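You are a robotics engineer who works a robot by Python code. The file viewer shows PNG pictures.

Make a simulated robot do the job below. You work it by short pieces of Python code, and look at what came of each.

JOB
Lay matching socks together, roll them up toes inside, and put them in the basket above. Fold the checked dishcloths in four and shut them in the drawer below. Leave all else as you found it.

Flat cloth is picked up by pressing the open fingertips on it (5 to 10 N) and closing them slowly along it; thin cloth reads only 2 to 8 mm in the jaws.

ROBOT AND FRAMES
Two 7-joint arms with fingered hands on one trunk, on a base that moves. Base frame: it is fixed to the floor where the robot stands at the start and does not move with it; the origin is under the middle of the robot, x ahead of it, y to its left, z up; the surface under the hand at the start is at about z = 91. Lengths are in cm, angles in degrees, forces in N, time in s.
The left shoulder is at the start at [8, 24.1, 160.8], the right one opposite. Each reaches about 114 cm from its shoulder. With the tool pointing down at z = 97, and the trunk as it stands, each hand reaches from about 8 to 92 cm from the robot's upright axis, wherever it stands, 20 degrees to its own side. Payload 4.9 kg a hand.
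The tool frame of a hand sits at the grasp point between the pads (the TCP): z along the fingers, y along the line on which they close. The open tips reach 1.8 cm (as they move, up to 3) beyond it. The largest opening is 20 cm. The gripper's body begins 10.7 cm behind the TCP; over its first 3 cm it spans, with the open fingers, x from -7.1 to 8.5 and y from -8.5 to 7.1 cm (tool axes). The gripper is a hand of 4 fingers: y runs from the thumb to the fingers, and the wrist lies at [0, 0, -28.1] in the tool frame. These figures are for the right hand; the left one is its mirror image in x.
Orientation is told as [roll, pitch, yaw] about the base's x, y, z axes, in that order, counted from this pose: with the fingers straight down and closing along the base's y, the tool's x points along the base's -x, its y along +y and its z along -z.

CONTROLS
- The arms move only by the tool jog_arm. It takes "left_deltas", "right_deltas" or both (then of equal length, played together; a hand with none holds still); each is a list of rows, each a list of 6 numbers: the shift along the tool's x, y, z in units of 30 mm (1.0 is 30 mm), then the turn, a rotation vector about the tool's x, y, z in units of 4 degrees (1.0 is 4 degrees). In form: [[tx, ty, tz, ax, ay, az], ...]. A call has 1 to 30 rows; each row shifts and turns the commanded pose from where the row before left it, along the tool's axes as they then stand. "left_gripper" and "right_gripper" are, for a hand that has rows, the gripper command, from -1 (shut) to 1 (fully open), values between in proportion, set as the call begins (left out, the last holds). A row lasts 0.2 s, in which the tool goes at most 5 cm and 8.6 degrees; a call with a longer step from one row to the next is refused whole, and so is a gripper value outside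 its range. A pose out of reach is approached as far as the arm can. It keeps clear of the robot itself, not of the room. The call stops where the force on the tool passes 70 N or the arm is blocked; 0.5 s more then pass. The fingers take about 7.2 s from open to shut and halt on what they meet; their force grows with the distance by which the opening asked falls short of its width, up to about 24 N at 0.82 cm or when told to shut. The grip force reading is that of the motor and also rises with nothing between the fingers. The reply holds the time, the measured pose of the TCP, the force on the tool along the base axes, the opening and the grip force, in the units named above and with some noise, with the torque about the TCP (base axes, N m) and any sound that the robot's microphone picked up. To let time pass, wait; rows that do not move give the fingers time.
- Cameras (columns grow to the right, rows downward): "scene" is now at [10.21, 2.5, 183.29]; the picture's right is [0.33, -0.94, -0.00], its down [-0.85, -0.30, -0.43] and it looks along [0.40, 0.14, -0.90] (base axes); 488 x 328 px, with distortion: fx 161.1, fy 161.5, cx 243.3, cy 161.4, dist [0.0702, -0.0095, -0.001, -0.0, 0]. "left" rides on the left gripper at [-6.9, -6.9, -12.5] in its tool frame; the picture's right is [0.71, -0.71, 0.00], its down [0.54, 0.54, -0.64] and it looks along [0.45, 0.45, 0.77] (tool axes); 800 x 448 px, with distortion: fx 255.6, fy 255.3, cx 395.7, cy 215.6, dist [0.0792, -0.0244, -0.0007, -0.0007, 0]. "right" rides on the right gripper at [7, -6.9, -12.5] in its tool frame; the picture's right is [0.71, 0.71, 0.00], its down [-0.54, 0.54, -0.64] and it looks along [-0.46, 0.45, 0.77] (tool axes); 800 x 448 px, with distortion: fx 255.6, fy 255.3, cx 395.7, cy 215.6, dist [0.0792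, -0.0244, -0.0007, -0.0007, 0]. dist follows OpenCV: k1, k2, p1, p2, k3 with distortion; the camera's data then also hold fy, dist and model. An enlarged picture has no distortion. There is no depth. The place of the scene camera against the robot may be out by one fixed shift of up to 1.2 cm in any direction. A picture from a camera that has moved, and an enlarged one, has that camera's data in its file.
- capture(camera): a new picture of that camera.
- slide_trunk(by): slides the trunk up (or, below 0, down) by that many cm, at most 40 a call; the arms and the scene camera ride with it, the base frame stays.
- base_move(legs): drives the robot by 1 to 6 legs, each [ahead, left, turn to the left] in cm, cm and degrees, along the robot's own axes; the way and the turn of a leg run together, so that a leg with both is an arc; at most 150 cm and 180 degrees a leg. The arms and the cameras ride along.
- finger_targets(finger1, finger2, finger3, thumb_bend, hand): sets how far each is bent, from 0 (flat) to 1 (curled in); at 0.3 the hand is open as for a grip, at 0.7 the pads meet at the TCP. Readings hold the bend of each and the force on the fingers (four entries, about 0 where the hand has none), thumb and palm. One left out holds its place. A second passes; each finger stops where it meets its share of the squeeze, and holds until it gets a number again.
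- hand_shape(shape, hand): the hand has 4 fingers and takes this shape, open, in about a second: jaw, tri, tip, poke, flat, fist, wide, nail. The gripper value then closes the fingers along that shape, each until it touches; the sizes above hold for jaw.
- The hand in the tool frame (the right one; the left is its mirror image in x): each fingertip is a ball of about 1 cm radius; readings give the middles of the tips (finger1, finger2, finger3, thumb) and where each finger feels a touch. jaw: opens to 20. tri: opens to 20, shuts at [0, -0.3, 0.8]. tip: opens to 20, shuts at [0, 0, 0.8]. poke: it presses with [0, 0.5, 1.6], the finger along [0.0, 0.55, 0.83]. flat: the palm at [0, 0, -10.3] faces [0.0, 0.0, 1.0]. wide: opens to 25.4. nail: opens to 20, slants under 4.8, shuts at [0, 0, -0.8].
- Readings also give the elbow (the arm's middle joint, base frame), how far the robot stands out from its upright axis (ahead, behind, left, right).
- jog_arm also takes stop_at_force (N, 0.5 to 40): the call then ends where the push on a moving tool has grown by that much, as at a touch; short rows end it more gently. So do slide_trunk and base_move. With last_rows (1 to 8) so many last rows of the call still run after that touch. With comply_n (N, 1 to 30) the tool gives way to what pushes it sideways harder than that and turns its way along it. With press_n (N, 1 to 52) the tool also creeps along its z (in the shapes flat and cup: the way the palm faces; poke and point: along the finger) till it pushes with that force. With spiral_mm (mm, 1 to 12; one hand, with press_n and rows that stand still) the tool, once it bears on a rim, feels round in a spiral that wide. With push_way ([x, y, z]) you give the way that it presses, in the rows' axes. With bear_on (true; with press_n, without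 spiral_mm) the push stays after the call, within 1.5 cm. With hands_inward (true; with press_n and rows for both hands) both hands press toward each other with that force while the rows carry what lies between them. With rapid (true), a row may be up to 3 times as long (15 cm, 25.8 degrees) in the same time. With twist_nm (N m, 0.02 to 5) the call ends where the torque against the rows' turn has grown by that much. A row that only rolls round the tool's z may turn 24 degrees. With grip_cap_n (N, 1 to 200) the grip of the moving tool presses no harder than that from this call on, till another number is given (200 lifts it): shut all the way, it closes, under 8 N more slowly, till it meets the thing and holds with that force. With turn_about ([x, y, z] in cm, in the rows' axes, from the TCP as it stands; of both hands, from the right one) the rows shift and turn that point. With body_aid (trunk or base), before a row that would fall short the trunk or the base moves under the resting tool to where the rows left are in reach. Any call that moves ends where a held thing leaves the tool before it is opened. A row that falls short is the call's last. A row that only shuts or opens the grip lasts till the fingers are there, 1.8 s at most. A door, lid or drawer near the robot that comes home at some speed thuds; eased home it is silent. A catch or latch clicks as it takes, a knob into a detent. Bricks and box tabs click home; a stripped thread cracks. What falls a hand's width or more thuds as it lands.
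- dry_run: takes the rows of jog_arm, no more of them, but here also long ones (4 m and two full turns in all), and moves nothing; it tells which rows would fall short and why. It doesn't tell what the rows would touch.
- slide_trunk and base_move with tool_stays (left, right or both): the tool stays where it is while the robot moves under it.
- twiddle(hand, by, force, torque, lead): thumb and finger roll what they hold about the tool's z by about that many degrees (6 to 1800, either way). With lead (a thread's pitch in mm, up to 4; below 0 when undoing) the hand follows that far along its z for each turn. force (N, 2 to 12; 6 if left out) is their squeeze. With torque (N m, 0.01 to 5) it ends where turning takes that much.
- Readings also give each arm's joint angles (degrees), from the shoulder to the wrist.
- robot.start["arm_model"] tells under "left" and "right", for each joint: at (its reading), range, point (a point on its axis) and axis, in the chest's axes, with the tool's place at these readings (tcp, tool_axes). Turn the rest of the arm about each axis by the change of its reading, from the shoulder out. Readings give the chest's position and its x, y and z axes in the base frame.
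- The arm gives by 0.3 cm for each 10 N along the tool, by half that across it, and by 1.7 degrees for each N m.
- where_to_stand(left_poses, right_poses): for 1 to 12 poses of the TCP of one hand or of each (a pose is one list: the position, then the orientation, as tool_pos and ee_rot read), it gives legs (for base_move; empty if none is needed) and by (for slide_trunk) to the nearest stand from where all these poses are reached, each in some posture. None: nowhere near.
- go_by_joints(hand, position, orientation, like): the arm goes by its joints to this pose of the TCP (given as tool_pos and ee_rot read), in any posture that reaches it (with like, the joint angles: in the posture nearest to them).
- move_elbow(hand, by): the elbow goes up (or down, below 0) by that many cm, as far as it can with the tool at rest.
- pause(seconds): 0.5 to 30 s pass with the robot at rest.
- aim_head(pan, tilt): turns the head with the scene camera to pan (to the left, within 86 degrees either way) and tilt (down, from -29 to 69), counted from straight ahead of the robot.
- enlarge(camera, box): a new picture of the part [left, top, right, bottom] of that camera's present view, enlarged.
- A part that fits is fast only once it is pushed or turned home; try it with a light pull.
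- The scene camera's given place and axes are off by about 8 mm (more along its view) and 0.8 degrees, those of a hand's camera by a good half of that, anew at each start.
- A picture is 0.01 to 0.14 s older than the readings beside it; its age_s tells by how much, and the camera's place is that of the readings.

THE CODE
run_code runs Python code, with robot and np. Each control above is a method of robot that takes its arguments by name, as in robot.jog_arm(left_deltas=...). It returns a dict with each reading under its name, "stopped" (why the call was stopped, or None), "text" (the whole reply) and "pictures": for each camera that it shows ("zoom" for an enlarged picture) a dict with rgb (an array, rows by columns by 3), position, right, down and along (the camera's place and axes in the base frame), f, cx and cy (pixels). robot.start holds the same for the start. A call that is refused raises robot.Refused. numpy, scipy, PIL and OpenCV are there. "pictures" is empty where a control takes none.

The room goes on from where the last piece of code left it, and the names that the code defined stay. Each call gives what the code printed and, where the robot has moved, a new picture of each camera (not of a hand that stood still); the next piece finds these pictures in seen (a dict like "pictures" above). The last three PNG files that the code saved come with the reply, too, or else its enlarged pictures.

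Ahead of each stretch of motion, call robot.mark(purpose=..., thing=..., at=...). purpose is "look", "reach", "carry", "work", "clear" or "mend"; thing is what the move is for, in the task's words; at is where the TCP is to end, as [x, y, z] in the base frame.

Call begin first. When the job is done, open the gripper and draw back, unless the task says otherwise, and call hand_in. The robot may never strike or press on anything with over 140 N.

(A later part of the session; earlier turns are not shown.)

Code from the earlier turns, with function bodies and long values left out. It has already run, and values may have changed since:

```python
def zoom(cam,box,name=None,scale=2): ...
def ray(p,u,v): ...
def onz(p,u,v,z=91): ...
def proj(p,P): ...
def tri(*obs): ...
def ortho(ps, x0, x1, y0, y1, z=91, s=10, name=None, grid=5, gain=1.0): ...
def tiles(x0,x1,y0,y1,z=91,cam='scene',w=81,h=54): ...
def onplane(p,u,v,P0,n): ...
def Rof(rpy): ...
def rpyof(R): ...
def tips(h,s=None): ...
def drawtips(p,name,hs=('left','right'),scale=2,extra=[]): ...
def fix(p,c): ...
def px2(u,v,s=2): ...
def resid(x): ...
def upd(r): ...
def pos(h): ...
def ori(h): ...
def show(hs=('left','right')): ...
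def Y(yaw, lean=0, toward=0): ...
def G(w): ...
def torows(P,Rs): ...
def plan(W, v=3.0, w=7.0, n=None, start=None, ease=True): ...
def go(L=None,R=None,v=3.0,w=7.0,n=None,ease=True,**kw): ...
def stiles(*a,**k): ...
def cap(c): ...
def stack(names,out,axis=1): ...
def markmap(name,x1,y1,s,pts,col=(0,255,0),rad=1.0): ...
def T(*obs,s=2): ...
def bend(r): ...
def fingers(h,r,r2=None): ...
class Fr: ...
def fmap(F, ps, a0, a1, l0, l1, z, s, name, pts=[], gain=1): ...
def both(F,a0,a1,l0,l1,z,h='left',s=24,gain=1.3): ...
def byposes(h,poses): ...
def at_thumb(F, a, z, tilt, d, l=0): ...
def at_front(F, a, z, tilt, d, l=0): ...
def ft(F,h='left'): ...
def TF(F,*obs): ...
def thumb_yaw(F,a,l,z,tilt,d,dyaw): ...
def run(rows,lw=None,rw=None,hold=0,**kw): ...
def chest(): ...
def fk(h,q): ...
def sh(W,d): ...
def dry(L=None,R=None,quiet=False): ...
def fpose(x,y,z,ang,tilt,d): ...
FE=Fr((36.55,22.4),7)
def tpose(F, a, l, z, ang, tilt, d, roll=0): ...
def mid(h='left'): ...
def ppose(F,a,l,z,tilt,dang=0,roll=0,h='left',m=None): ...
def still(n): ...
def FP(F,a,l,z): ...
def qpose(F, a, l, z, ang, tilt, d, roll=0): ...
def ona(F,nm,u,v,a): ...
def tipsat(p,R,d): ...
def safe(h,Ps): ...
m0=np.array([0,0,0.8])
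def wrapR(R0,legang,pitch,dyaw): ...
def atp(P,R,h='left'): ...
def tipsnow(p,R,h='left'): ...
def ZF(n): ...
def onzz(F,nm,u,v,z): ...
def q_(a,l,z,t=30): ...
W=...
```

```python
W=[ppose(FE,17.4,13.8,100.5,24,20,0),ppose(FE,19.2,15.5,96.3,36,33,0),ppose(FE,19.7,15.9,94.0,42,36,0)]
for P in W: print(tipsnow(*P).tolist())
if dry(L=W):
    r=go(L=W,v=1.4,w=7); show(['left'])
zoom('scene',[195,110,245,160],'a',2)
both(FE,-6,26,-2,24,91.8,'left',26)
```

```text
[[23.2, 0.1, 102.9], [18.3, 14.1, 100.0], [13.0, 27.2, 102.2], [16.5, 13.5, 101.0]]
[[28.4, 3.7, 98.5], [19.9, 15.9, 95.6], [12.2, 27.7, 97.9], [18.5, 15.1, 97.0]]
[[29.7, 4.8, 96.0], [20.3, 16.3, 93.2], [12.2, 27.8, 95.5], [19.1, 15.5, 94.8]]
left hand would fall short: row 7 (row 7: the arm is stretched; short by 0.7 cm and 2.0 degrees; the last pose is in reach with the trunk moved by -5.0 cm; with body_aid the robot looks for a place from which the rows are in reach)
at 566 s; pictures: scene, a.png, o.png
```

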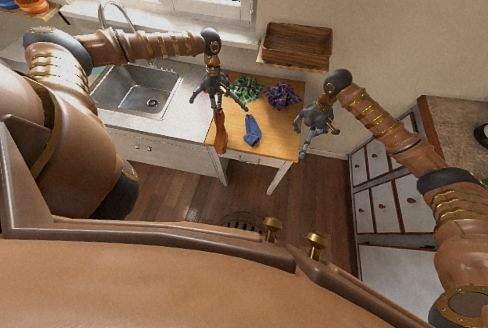

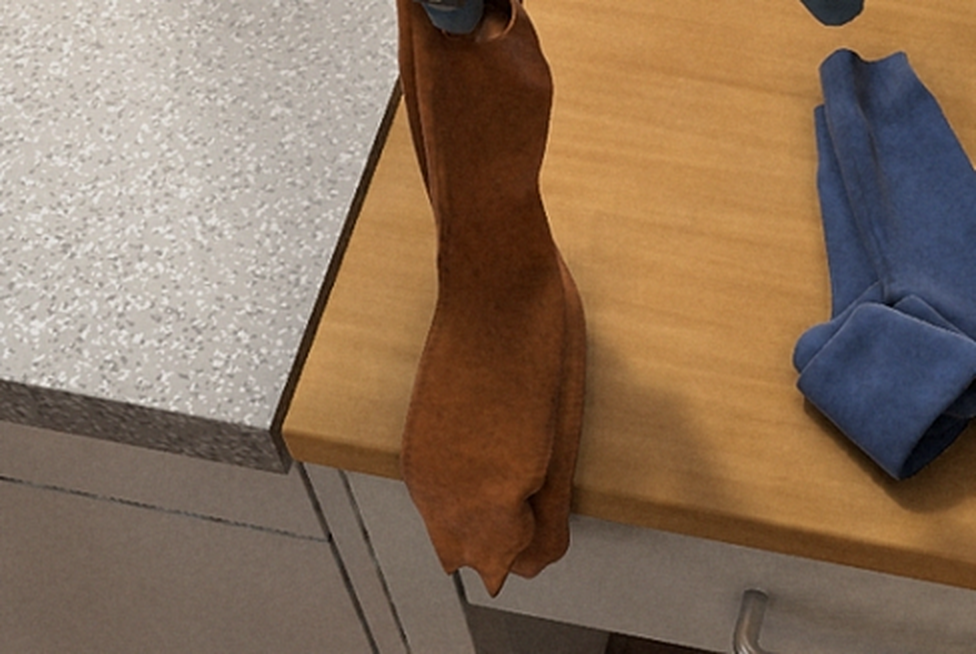

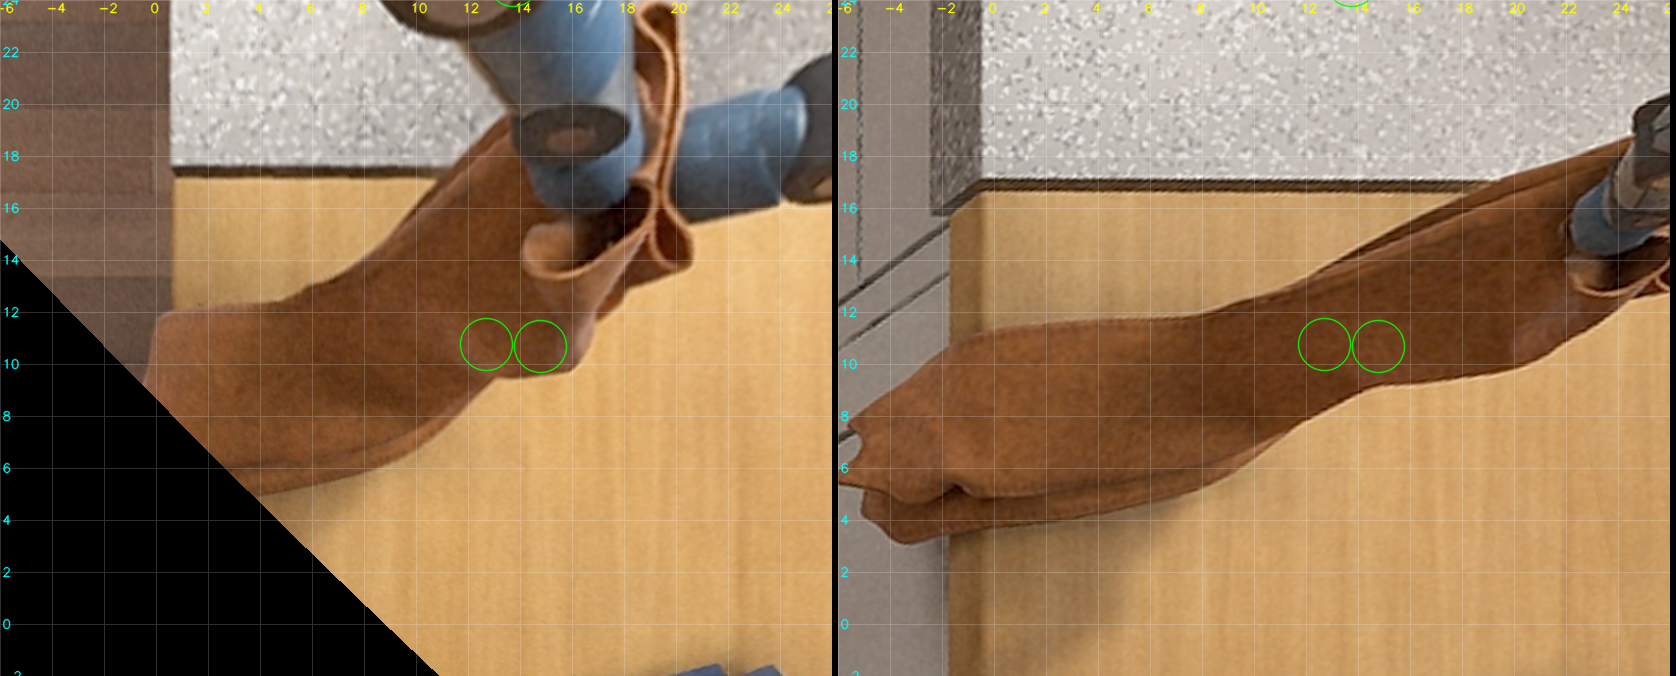

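```python
W=[ppose(FE,17.3,14.4,100.5,20,22,0),ppose(FE,19.2,16.6,96.3,29,38,0),ppose(FE,19.8,17.2,93.7,33,43,0)]
if dry(L=W):
    r=go(L=W,v=1.4,w=7); show(['left'])
zoom('scene',[195,110,245,160],'a',2)
both(FE,-6,26,-2,24,91.8,'left',26)
```

```text
every row is in reach
t 569.6 stopped None
  left p [54.18, 42.11, 94.43] rpy [-32.8, 0.0, -39.9] F [-1.5, -0.9, 2.6] w 13.76 g 0.1 ff [0.1, 0.1, 0.0, 0.0, 0.0, 0.1]
     j [46.5, 68.2, -97.4, 45.6, 104.3, -90.8, 48.1] elb [24.7, 51.3, 133.5] tips [[-14.93, 0.04, -1.8], [-0.08, 1.36, 0.8], [14.02, -0.02, -1.01], [-0.02, -0.79, 0.67]]
at 570 s; pictures: scene, left, a.png, o.png
```

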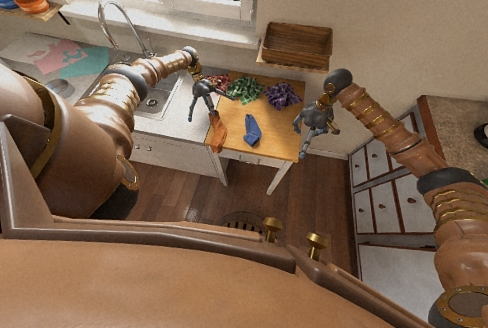

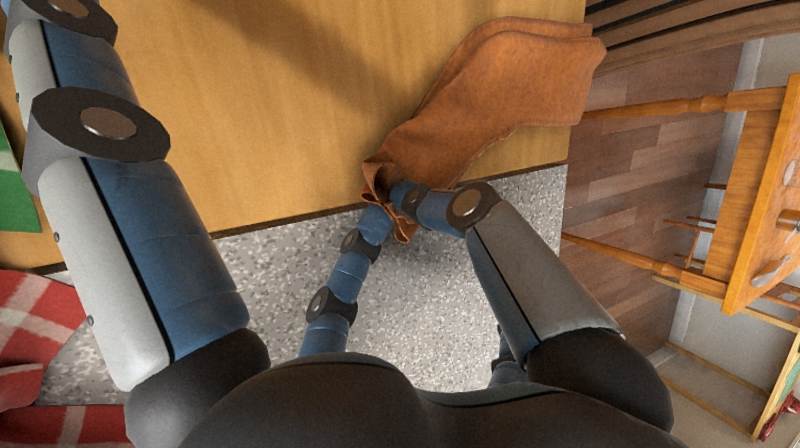

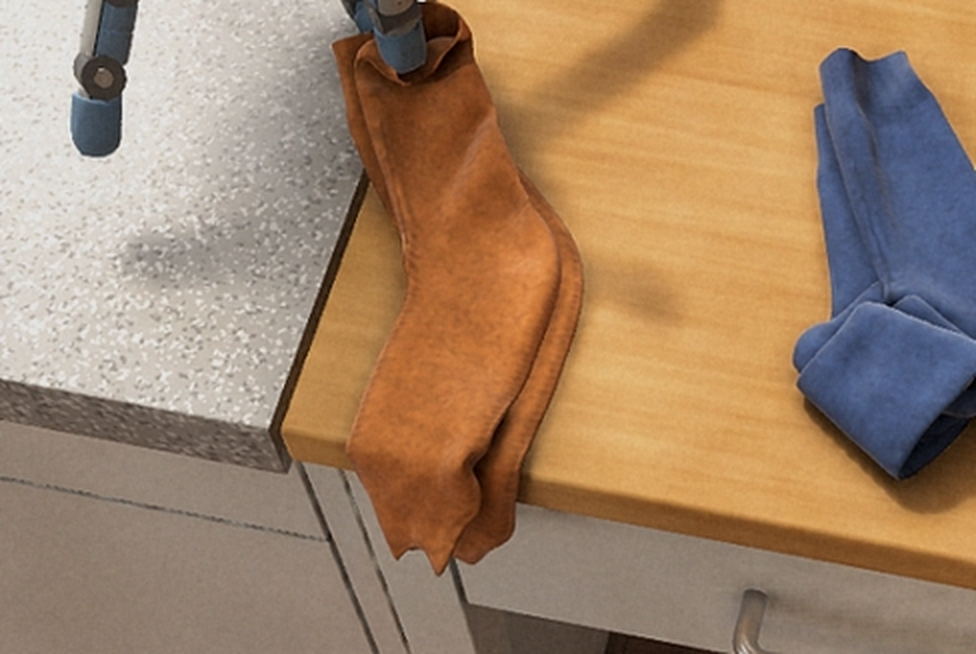

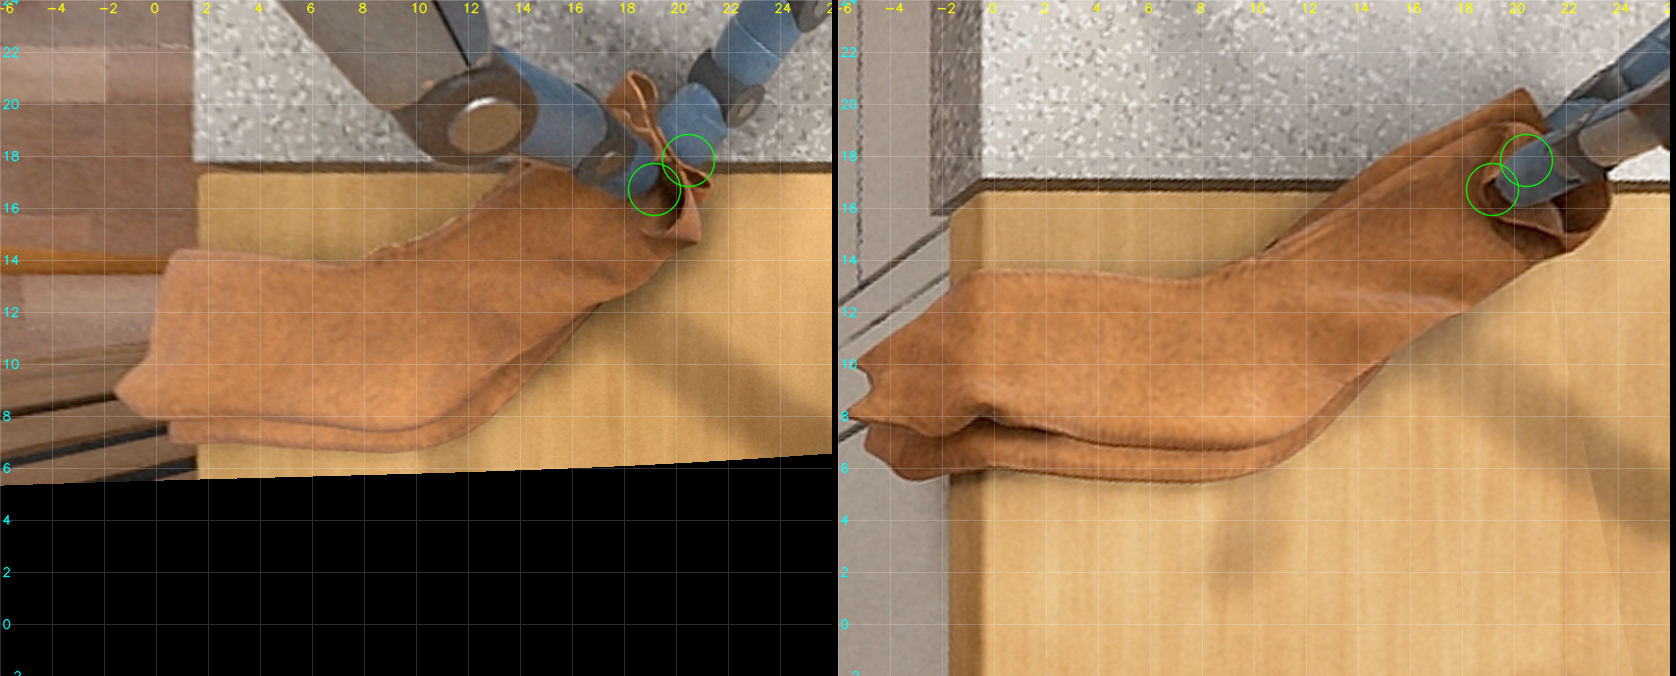

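```python
r=go(L=[ppose(FE,20.7,17.1,93.5,30,43,0)],n=3,ease=False)
robot.mark(purpose='clear',thing='orange socks: let go of the cuffs',at=[float(x) for x in FP(FE,22,18.5,98)])
p_=pos('left'); R_=ori('left'); hu=Fr((0,0),50).u
r=go(L=[(p_+hu*0.5,R_)],n=3,ease=False,lw=2.2)
r=go(L=[(p_+hu*1.9+np.array([0,0,1.6]),R_),(p_+hu*2.0+np.array([0,0,5.0]),R_)],v=1.0); show(['left'])
zoom('scene',[195,110,245,160],'a',2)
both(FE,-6,26,-2,24,91.8,'left',26)
```

```text
t 573.3 stopped None
  left p [56.36, 43.56, 99.21] rpy [-30.4, 0.0, -39.9] F [-0.5, -1.1, 2.7] w 2.49 g 0.1 ff [0.0, 0.1, 0.0, 0.0, 0.0, 0.0]
     j [46.8, 72.4, -97.0, 47.3, 105.1, -92.0, 49.8] elb [25.4, 52.2, 136.5] tips [[-14.59, -0.03, -1.29], [-0.07, 2.07, 0.83], [14.65, -0.02, -1.29], [0.03, -2.12, 0.74]]
at 573 s; pictures: scene, left, a.png, o.png
```

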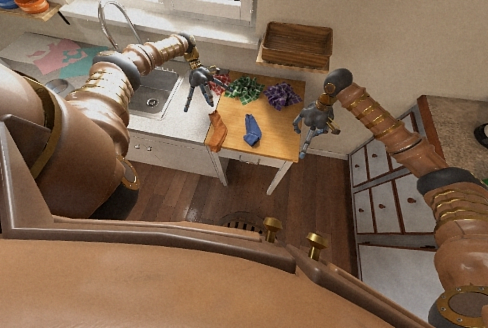

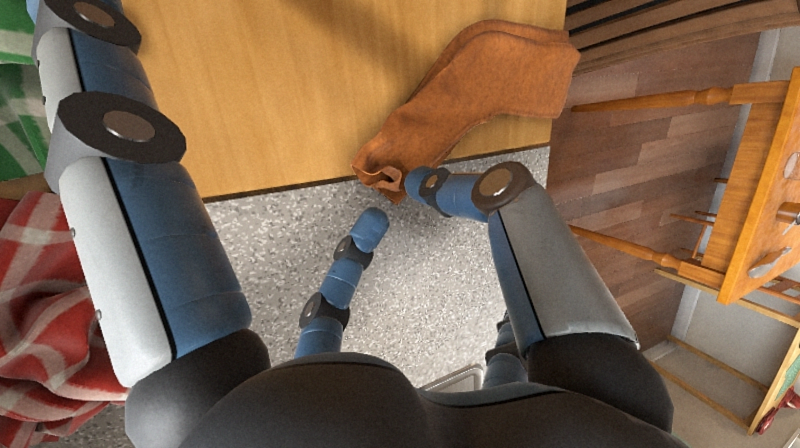

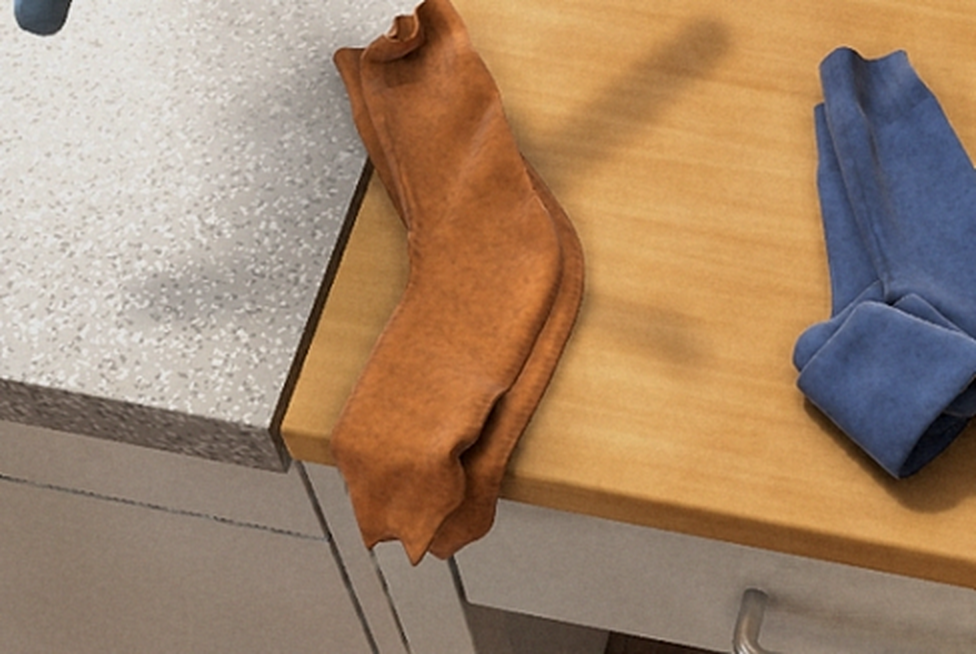

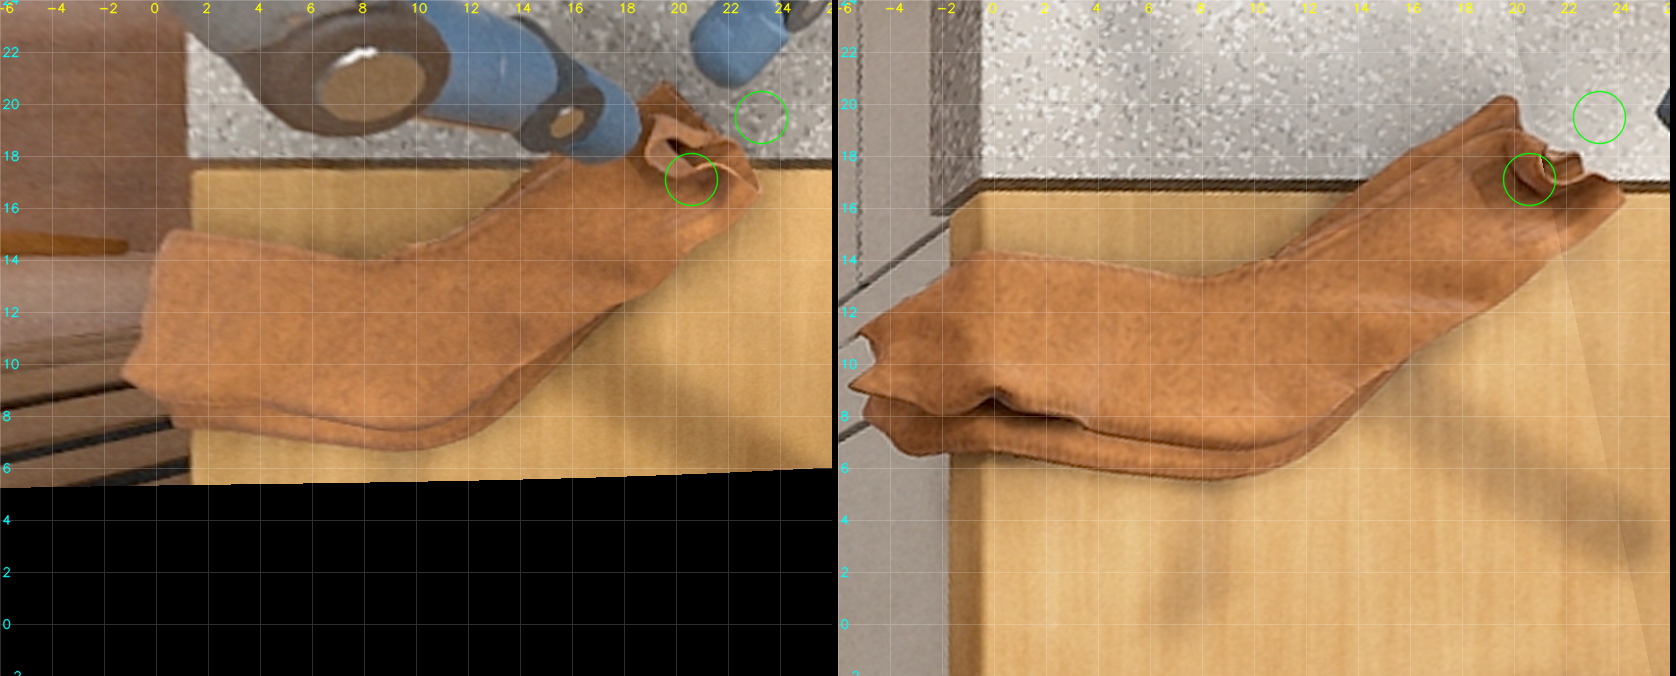

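```python
d=10.8
W=[ppose(FE,12,14,102,10,15,0,m=m0),tpose(FE,-4.5,10.6,97,-2,-18,d,3),tpose(FE,-6.3,10.4,90,-8,-34,d,6),tpose(FE,-5.6,10.4,86.6,-9,-39,d,7)]
for P in W: print(tipsat(*P,d).tolist())
robot.mark(purpose='reach',thing='orange socks: both toes',at=[float(x) for x in FP(FE,-2.7,10.4,91.3)])
if dry(L=W):
    r=go(L=W,v=2.6,lw=d-1.9); show(['left']); ft(FE)
zoom('left',[290,60,530,290],'b',2)
zoom('scene',[200,120,240,155],'a',2)
```

```text
[[16.1, 0.0, 104.2], [17.1, 15.4, 101.1], [8.6, 28.2, 104.1], [6.9, 12.6, 102.9]]
[[-2.4, -4.7, 100.0], [5.6, 8.8, 100.3], [2.2, 24.1, 101.4], [-4.5, 10.6, 97.0]]
[[-7.0, -4.9, 93.3], [2.2, 7.5, 96.0], [0.5, 23.1, 96.3], [-6.3, 10.4, 90.0]]
[[-7.1, -4.9, 89.9], [2.2, 7.3, 93.3], [1.0, 22.9, 93.4], [-5.6, 10.4, 86.6]]
every row is in reach
t 577.4 stopped None
  left p [33.21, 30.94, 90.6] rpy [38.7, 7.2, -99.1] F [0.1, -2.0, 0.4] w 8.95 g 0.0 ff [0.1, 0.0, 0.1, 0.1, 0.0, 0.0]
     j [88.4, 67.0, -146.2, 129.3, -9.2, -58.3, 71.9] elb [-3.2, 63.8, 129.9] tips [[-14.59, -0.03, -1.29], [0.09, 5.38, 0.81], [14.65, -0.02, -1.29], [-0.06, -5.35, 0.82]]
front,rear: [array([ 2.18,  7.34, 93.32]), array([-5.67, 10.32, 86.64])]
at 577 s; pictures: scene, left, b.png, a.png
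```

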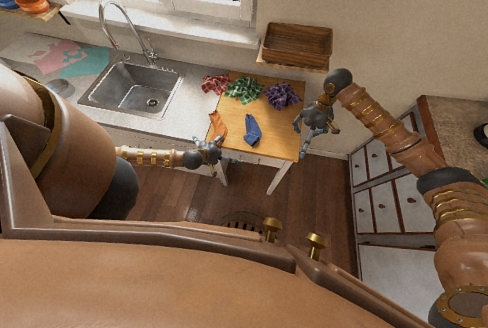

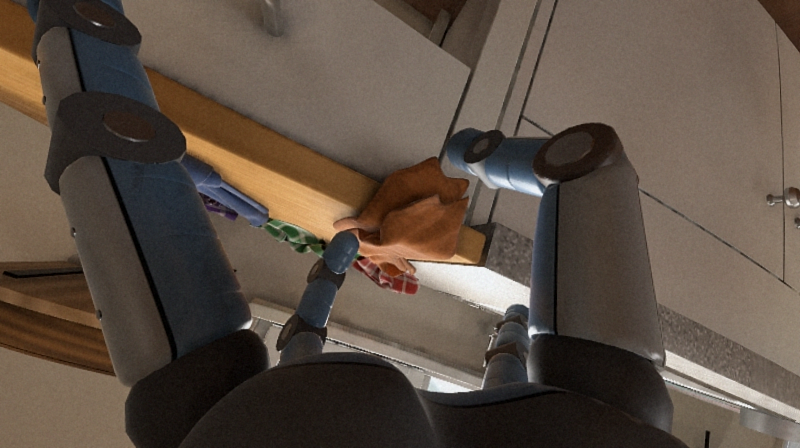

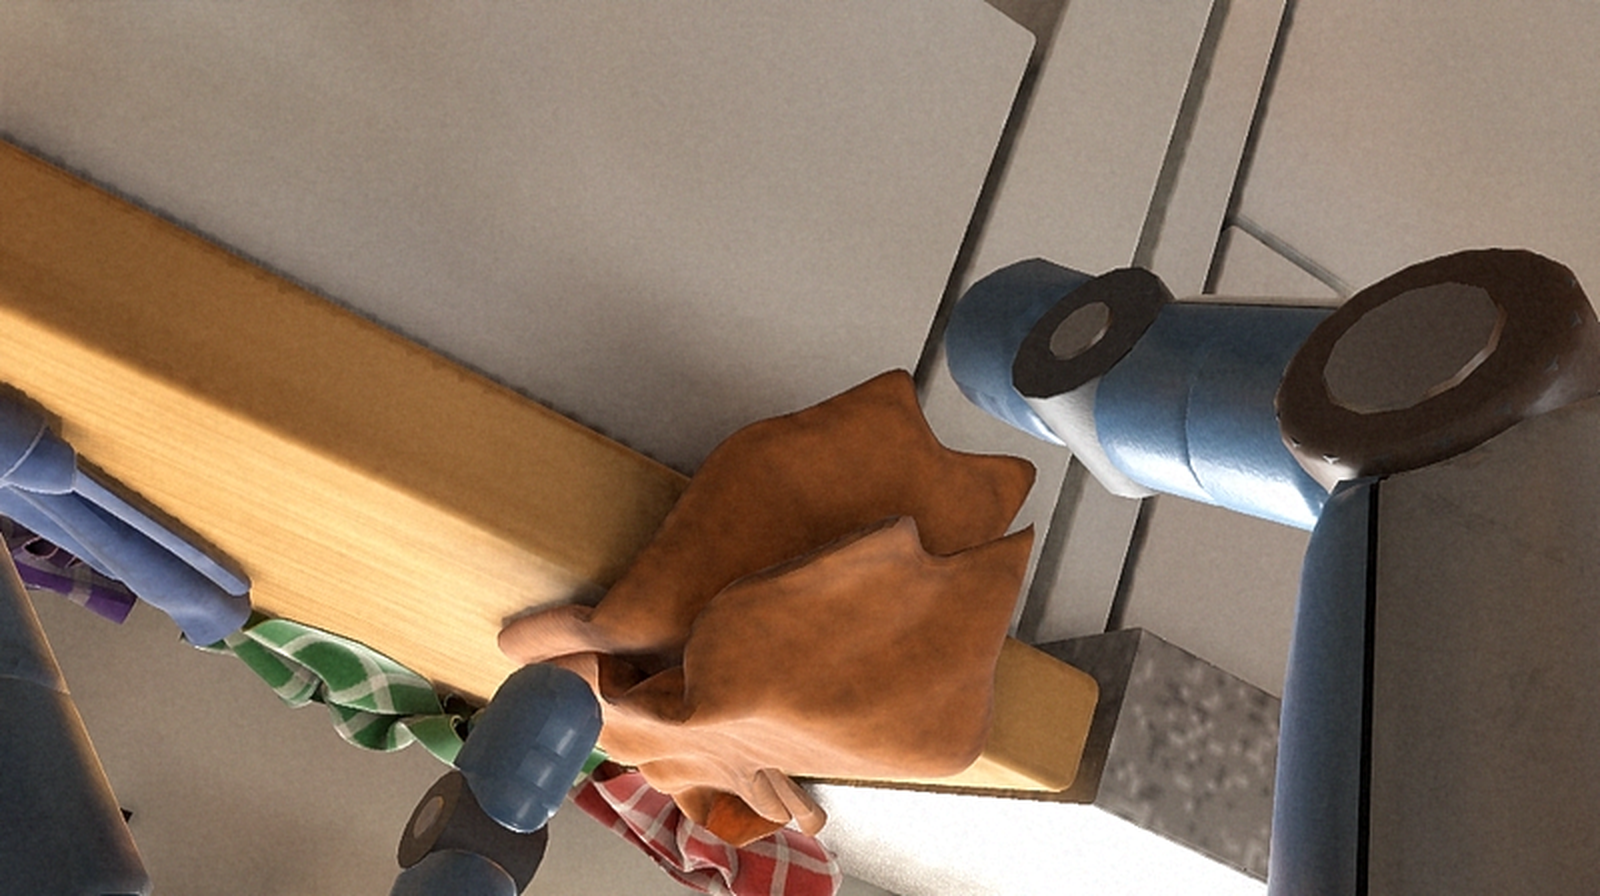

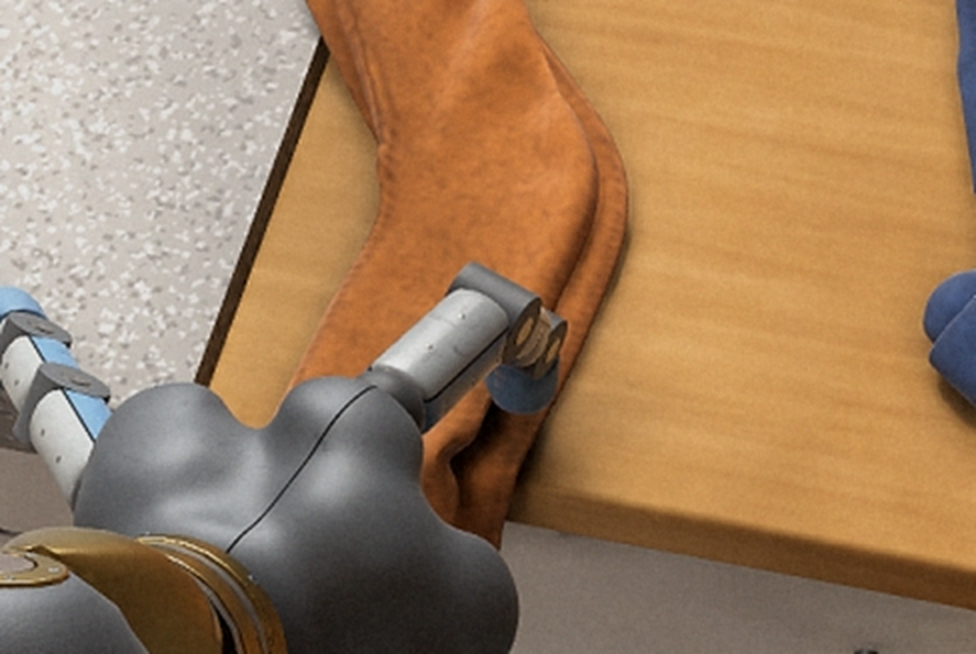

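```python
cs=np.array(ZF('a')['position']); print(FE.of(cs))
def inter(nm,u,v,Pm):
    p=ZF(nm); c=np.array(p['position']); d1=onz(p,u/2,v/2,80.0)-c if False else None
    dv=np.array(p['along'])+np.array(p['right'])*(u/2-p['cx'])/p['f']+np.array(p['down'])*(v/2-p['cy'])/p['f']
    d2=Pm-cs; A_=np.stack([dv,-d2],1); t=np.linalg.lstsq(A_,cs-c,rcond=None)[0]
    X1=c+dv*t[0];X2=cs+d2*t[1]; return FE.of((X1+X2)/2).round(2),round(float(np.linalg.norm(X1-X2)),2)
print('U r',inter('b',910,520,FP(FE,-5.6,9.2,91.8)),'U l',inter('b',1032,525,FP(FE,-5.1,11.2,91.8)),'L r',inter('b',905,372,FP(FE,-5.0,8.2,91.8)))
print([ona(FE,'b',1030,465,a).round(1).tolist() for a in (-3,-2,-1)],[ona(FE,'b',945,452,a).round(1).tolist() for a in (-3,-2,-1)])
```

```text
[-42.58 -14.67 171.57]
U r (array([-4.62, 10.09, 89.56]), 0.44) U l (array([-3.5 , 12.55, 88.21]), 0.4) L r (array([-2.39, 10.02, 86.2 ]), 0.43)
[[-3.0, 12.7, 87.0], [-2.0, 13.2, 86.4], [-1.0, 13.7, 85.8]] [[-3.0, 11.2, 87.5], [-2.0, 11.6, 87.0], [-1.0, 12.0, 86.4]]
at 577 s; pictures: none, as the robot has not moved
```

```python
W=[qpose(FE,1.6,9.0,94.3,-8,-38,d,8),qpose(FE,1.4,9.7,93.6,-7,-38,d,8),qpose(FE,1.4,9.7,92.25,-7,-37,d,9)]
for P in W: print(tipsat(*P,d).tolist())
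robot.mark(purpose='work',thing='orange socks: draw the toes in to the edge',at=[float(x) for x in qpose(FE,3.7,9.7,92.3,-7,-41,7,9)[0]])
if dry(L=W):
    r=go(L=W,v=1.0); show(['left']); ft(FE)
S=[(1.9,-37),(2.6,-38),(3.3,-39),(3.8,-40)]
Ps=[qpose(FE,a,9.7,92.3,-7,t,d,9) for a,t in S]
if r['left_wrist_force'][2]>2.5:
    r=run(safe('left',Ps)); show(['left']); ft(FE)
zoom('left',[290,60,530,290],'b',2)
zoom('scene',[200,120,240,155],'a',2)
```

```text
[[-7.5, -3.3, 90.7], [1.6, 9.0, 94.3], [0.0, 24.6, 94.7], [-6.4, 12.1, 87.7]]
[[-7.5, -2.7, 90.0], [1.4, 9.7, 93.6], [-0.4, 25.3, 94.0], [-6.6, 12.7, 87.0]]
[[-7.5, -2.7, 88.5], [1.4, 9.7, 92.2], [-0.5, 25.3, 93.0], [-6.7, 12.8, 85.8]]
every row is in reach
t 579.0 stopped None
  left p [32.03, 33.23, 89.66] rpy [37.5, 8.9, -97.0] F [-0.9, -0.6, 1.4] w 9.01 g 0.2 ff [0.0, 0.0, 0.1, 0.0, 0.0, 0.0]
     j [91.5, 66.3, -147.1, 128.7, -9.5, -59.4, 70.3] elb [-5.4, 63.7, 129.5] tips [[-14.59, -0.03, -1.29], [-0.03, 5.46, 0.88], [14.65, -0.02, -1.29], [-0.06, -5.35, 0.82]]
front,rear: [array([ 1.45,  9.7 , 92.25]), array([-6.67, 12.74, 85.79])]
at 579 s; pictures: scene, left, b.png, a.png
```

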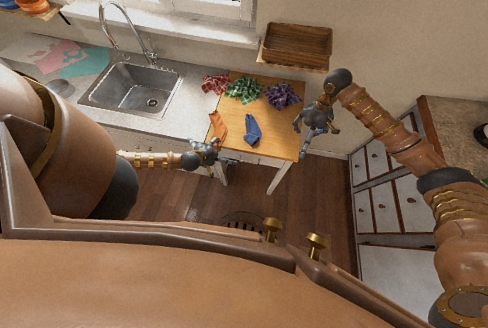

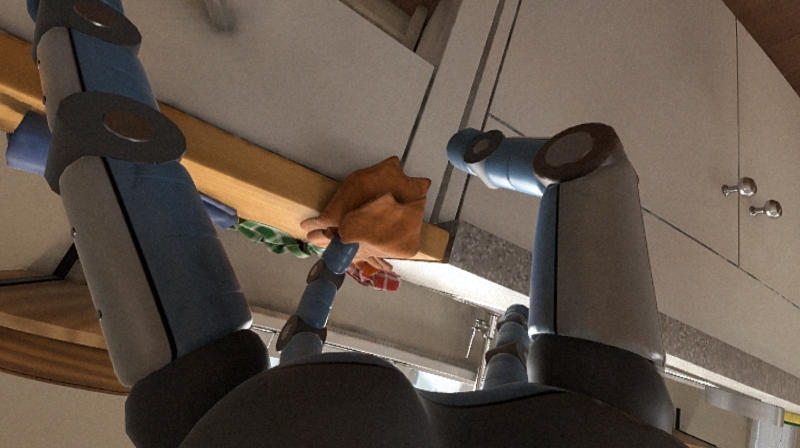

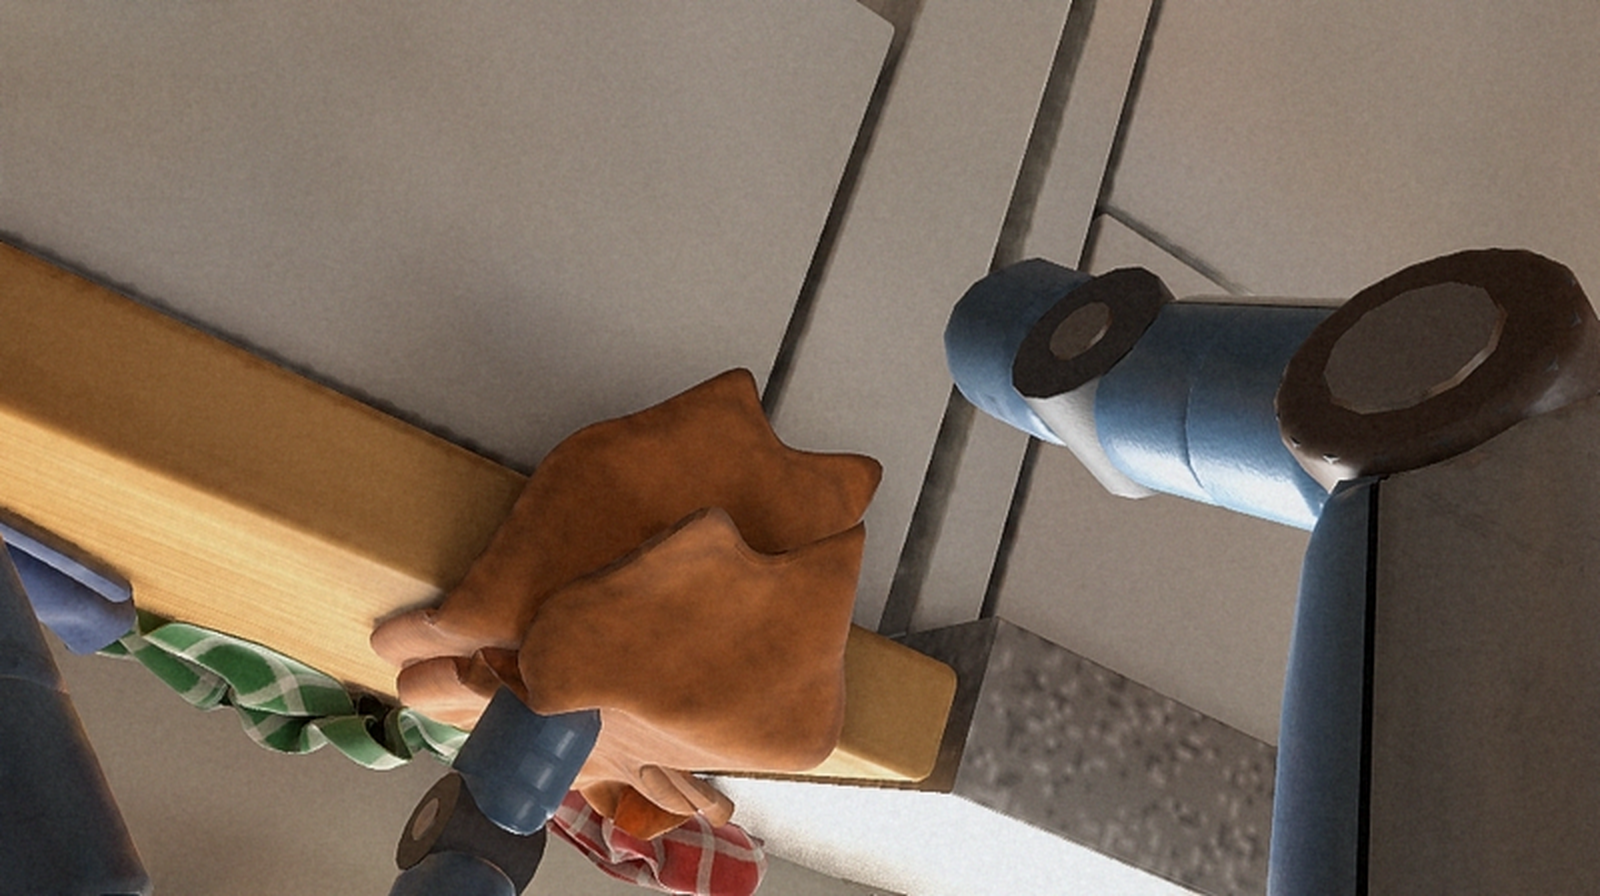

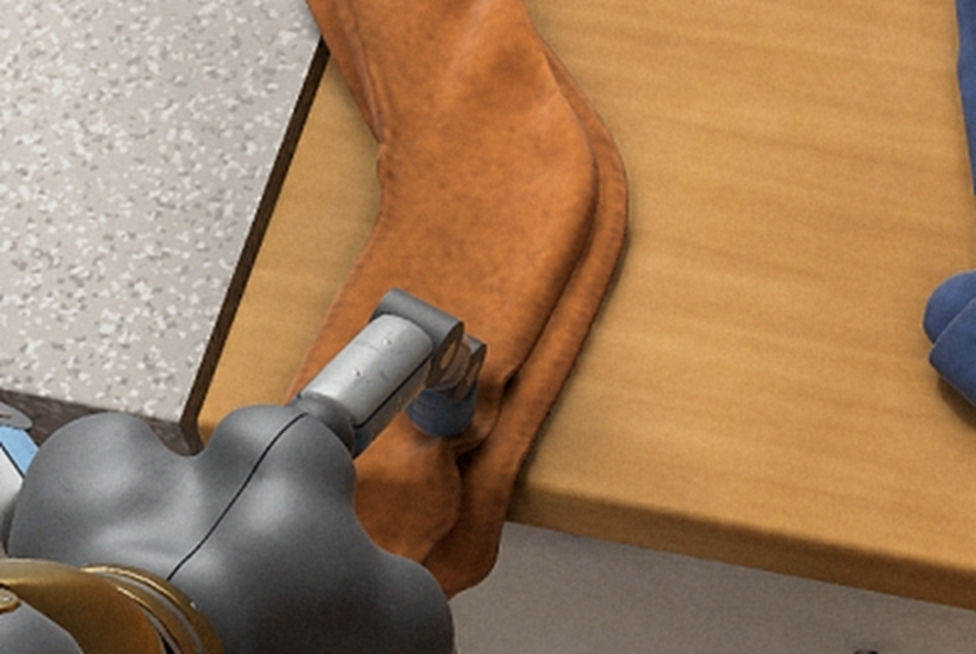

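```python
ft(FE)
show(['left'])
cap('scene');cap('left')
zoom('scene',[195,110,245,160],'a',2)
zoom('left',[290,60,530,290],'b',2)
```

```text
front,rear: [array([ 1.45,  9.7 , 92.25]), array([-6.67, 12.74, 85.79])]
t 579.0 stopped None
  left p [32.03, 33.23, 89.66] rpy [37.5, 8.9, -97.0] F [-0.9, -0.6, 1.4] w 9.01 g 0.2 ff [0.0, 0.0, 0.1, 0.0, 0.0, 0.0]
     j [91.5, 66.3, -147.1, 128.7, -9.5, -59.4, 70.3] elb [-5.4, 63.7, 129.5] tips [[-14.59, -0.03, -1.29], [-0.03, 5.46, 0.88], [14.65, -0.02, -1.29], [-0.06, -5.35, 0.82]]
at 579 s; pictures: a.png, b.png
```

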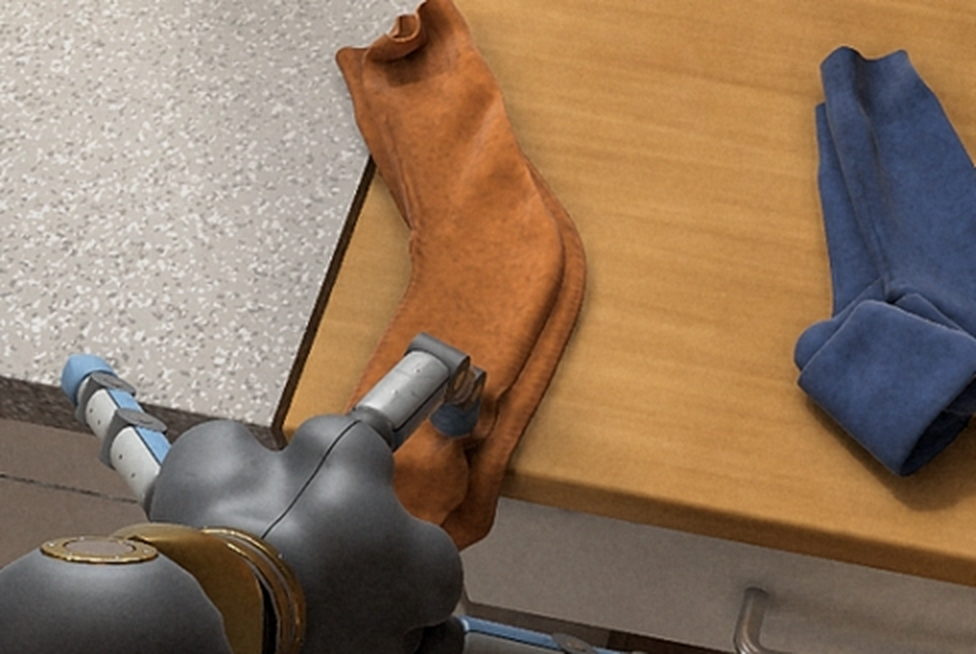

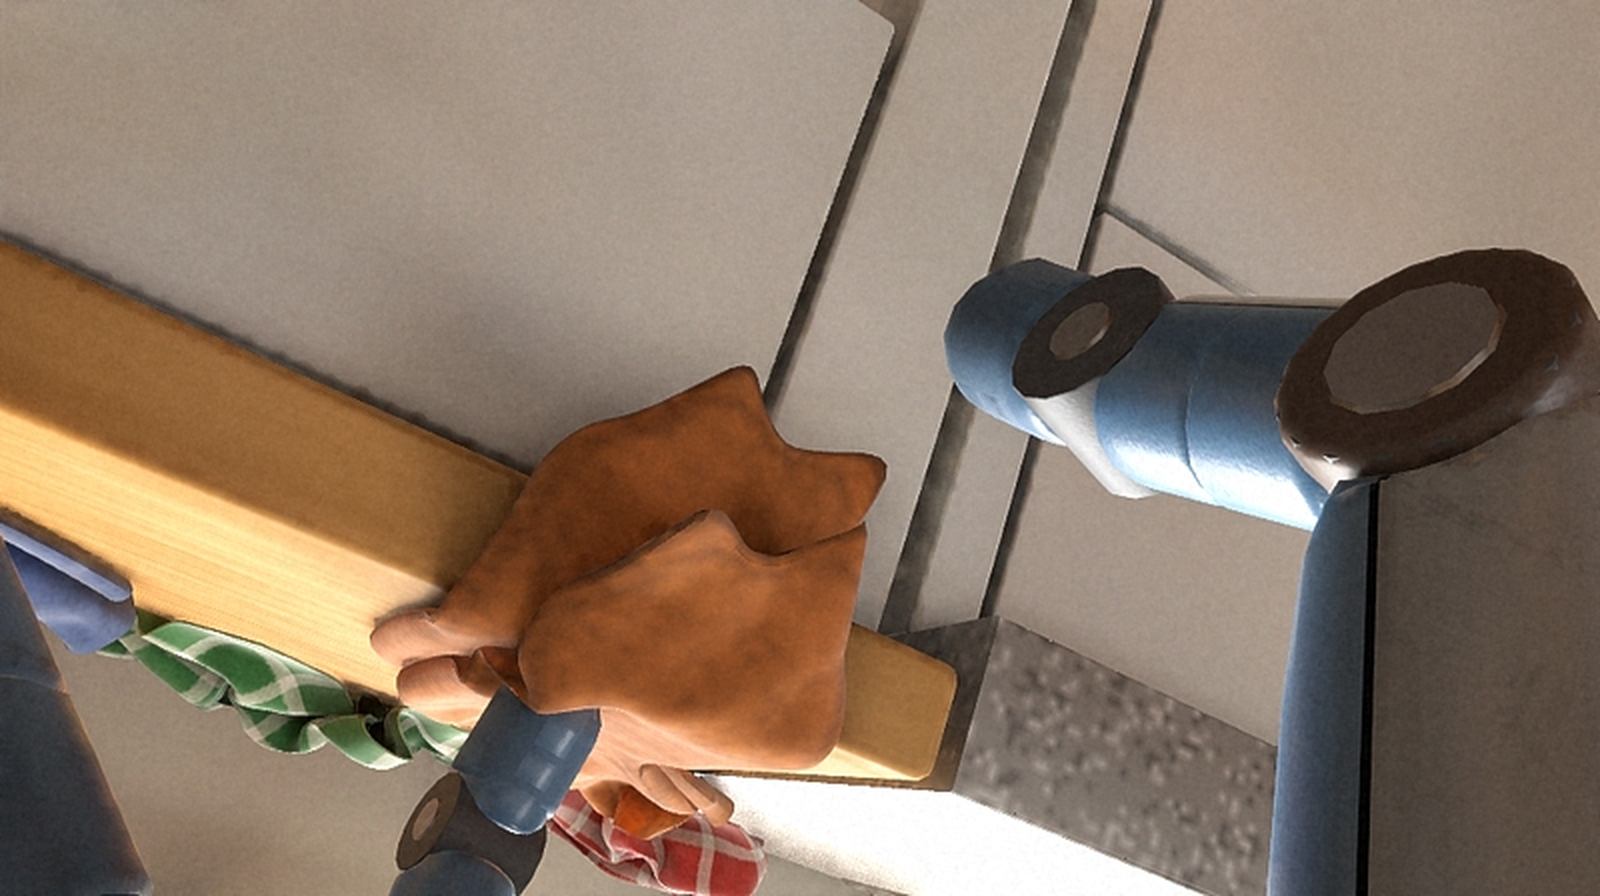

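```python
p0=qpose(FE,1.45,9.7,92.25,-7,-37,10.8,9); print(p0[0],rpyof(p0[1]))
W=[qpose(FE,1.5,9.7,92.08,-7,-37,10.8,9),qpose(FE,2.3,9.6,92.05,-7,-38,10.8,9),qpose(FE,3.1,9.5,92.05,-7,-39,10.8,9),qpose(FE,3.8,9.4,92.05,-7,-40,10.8,9)]
ok=dry(L=W); print(ok)
if ok:
    robot.mark(purpose='work',thing='orange socks',at=list(W[-1][0]))
    r=run(safe('left',[W[0],W[0],W[1],W[2],W[3]]),hold=2)
    ft(FE); show(['left'])
    zoom('scene',[195,110,245,160],'a',2)
    zoom('left',[290,60,530,290],'b',2)
```

```text
[32.1  33.19 89.67] [ 37.   9. -97.]
every row is in reach
True
max step 0.8611274792539083 1.0000000000000002
front,rear: [array([ 3.91,  9.38, 92.24]), array([-3.87, 12.33, 85.37])]
t 581.1 stopped None
  left p [34.66, 33.16, 89.41] rpy [40.3, 9.0, -97.0] F [-1.3, -0.6, 5.3] w 8.8 g 0.0 ff [0.0, 0.1, 0.0, 0.1, 0.1, 0.0]
     j [90.9, 64.7, -145.4, 126.0, -11.2, -57.1, 70.3] elb [-4.99, 63.1, 128.4] tips [[-14.59, -0.03, -1.29], [0.05, 5.44, 0.87], [14.65, -0.02, -1.29], [-0.06, -5.35, 0.82]]
at 582 s; pictures: scene, left, a.png, b.png
```

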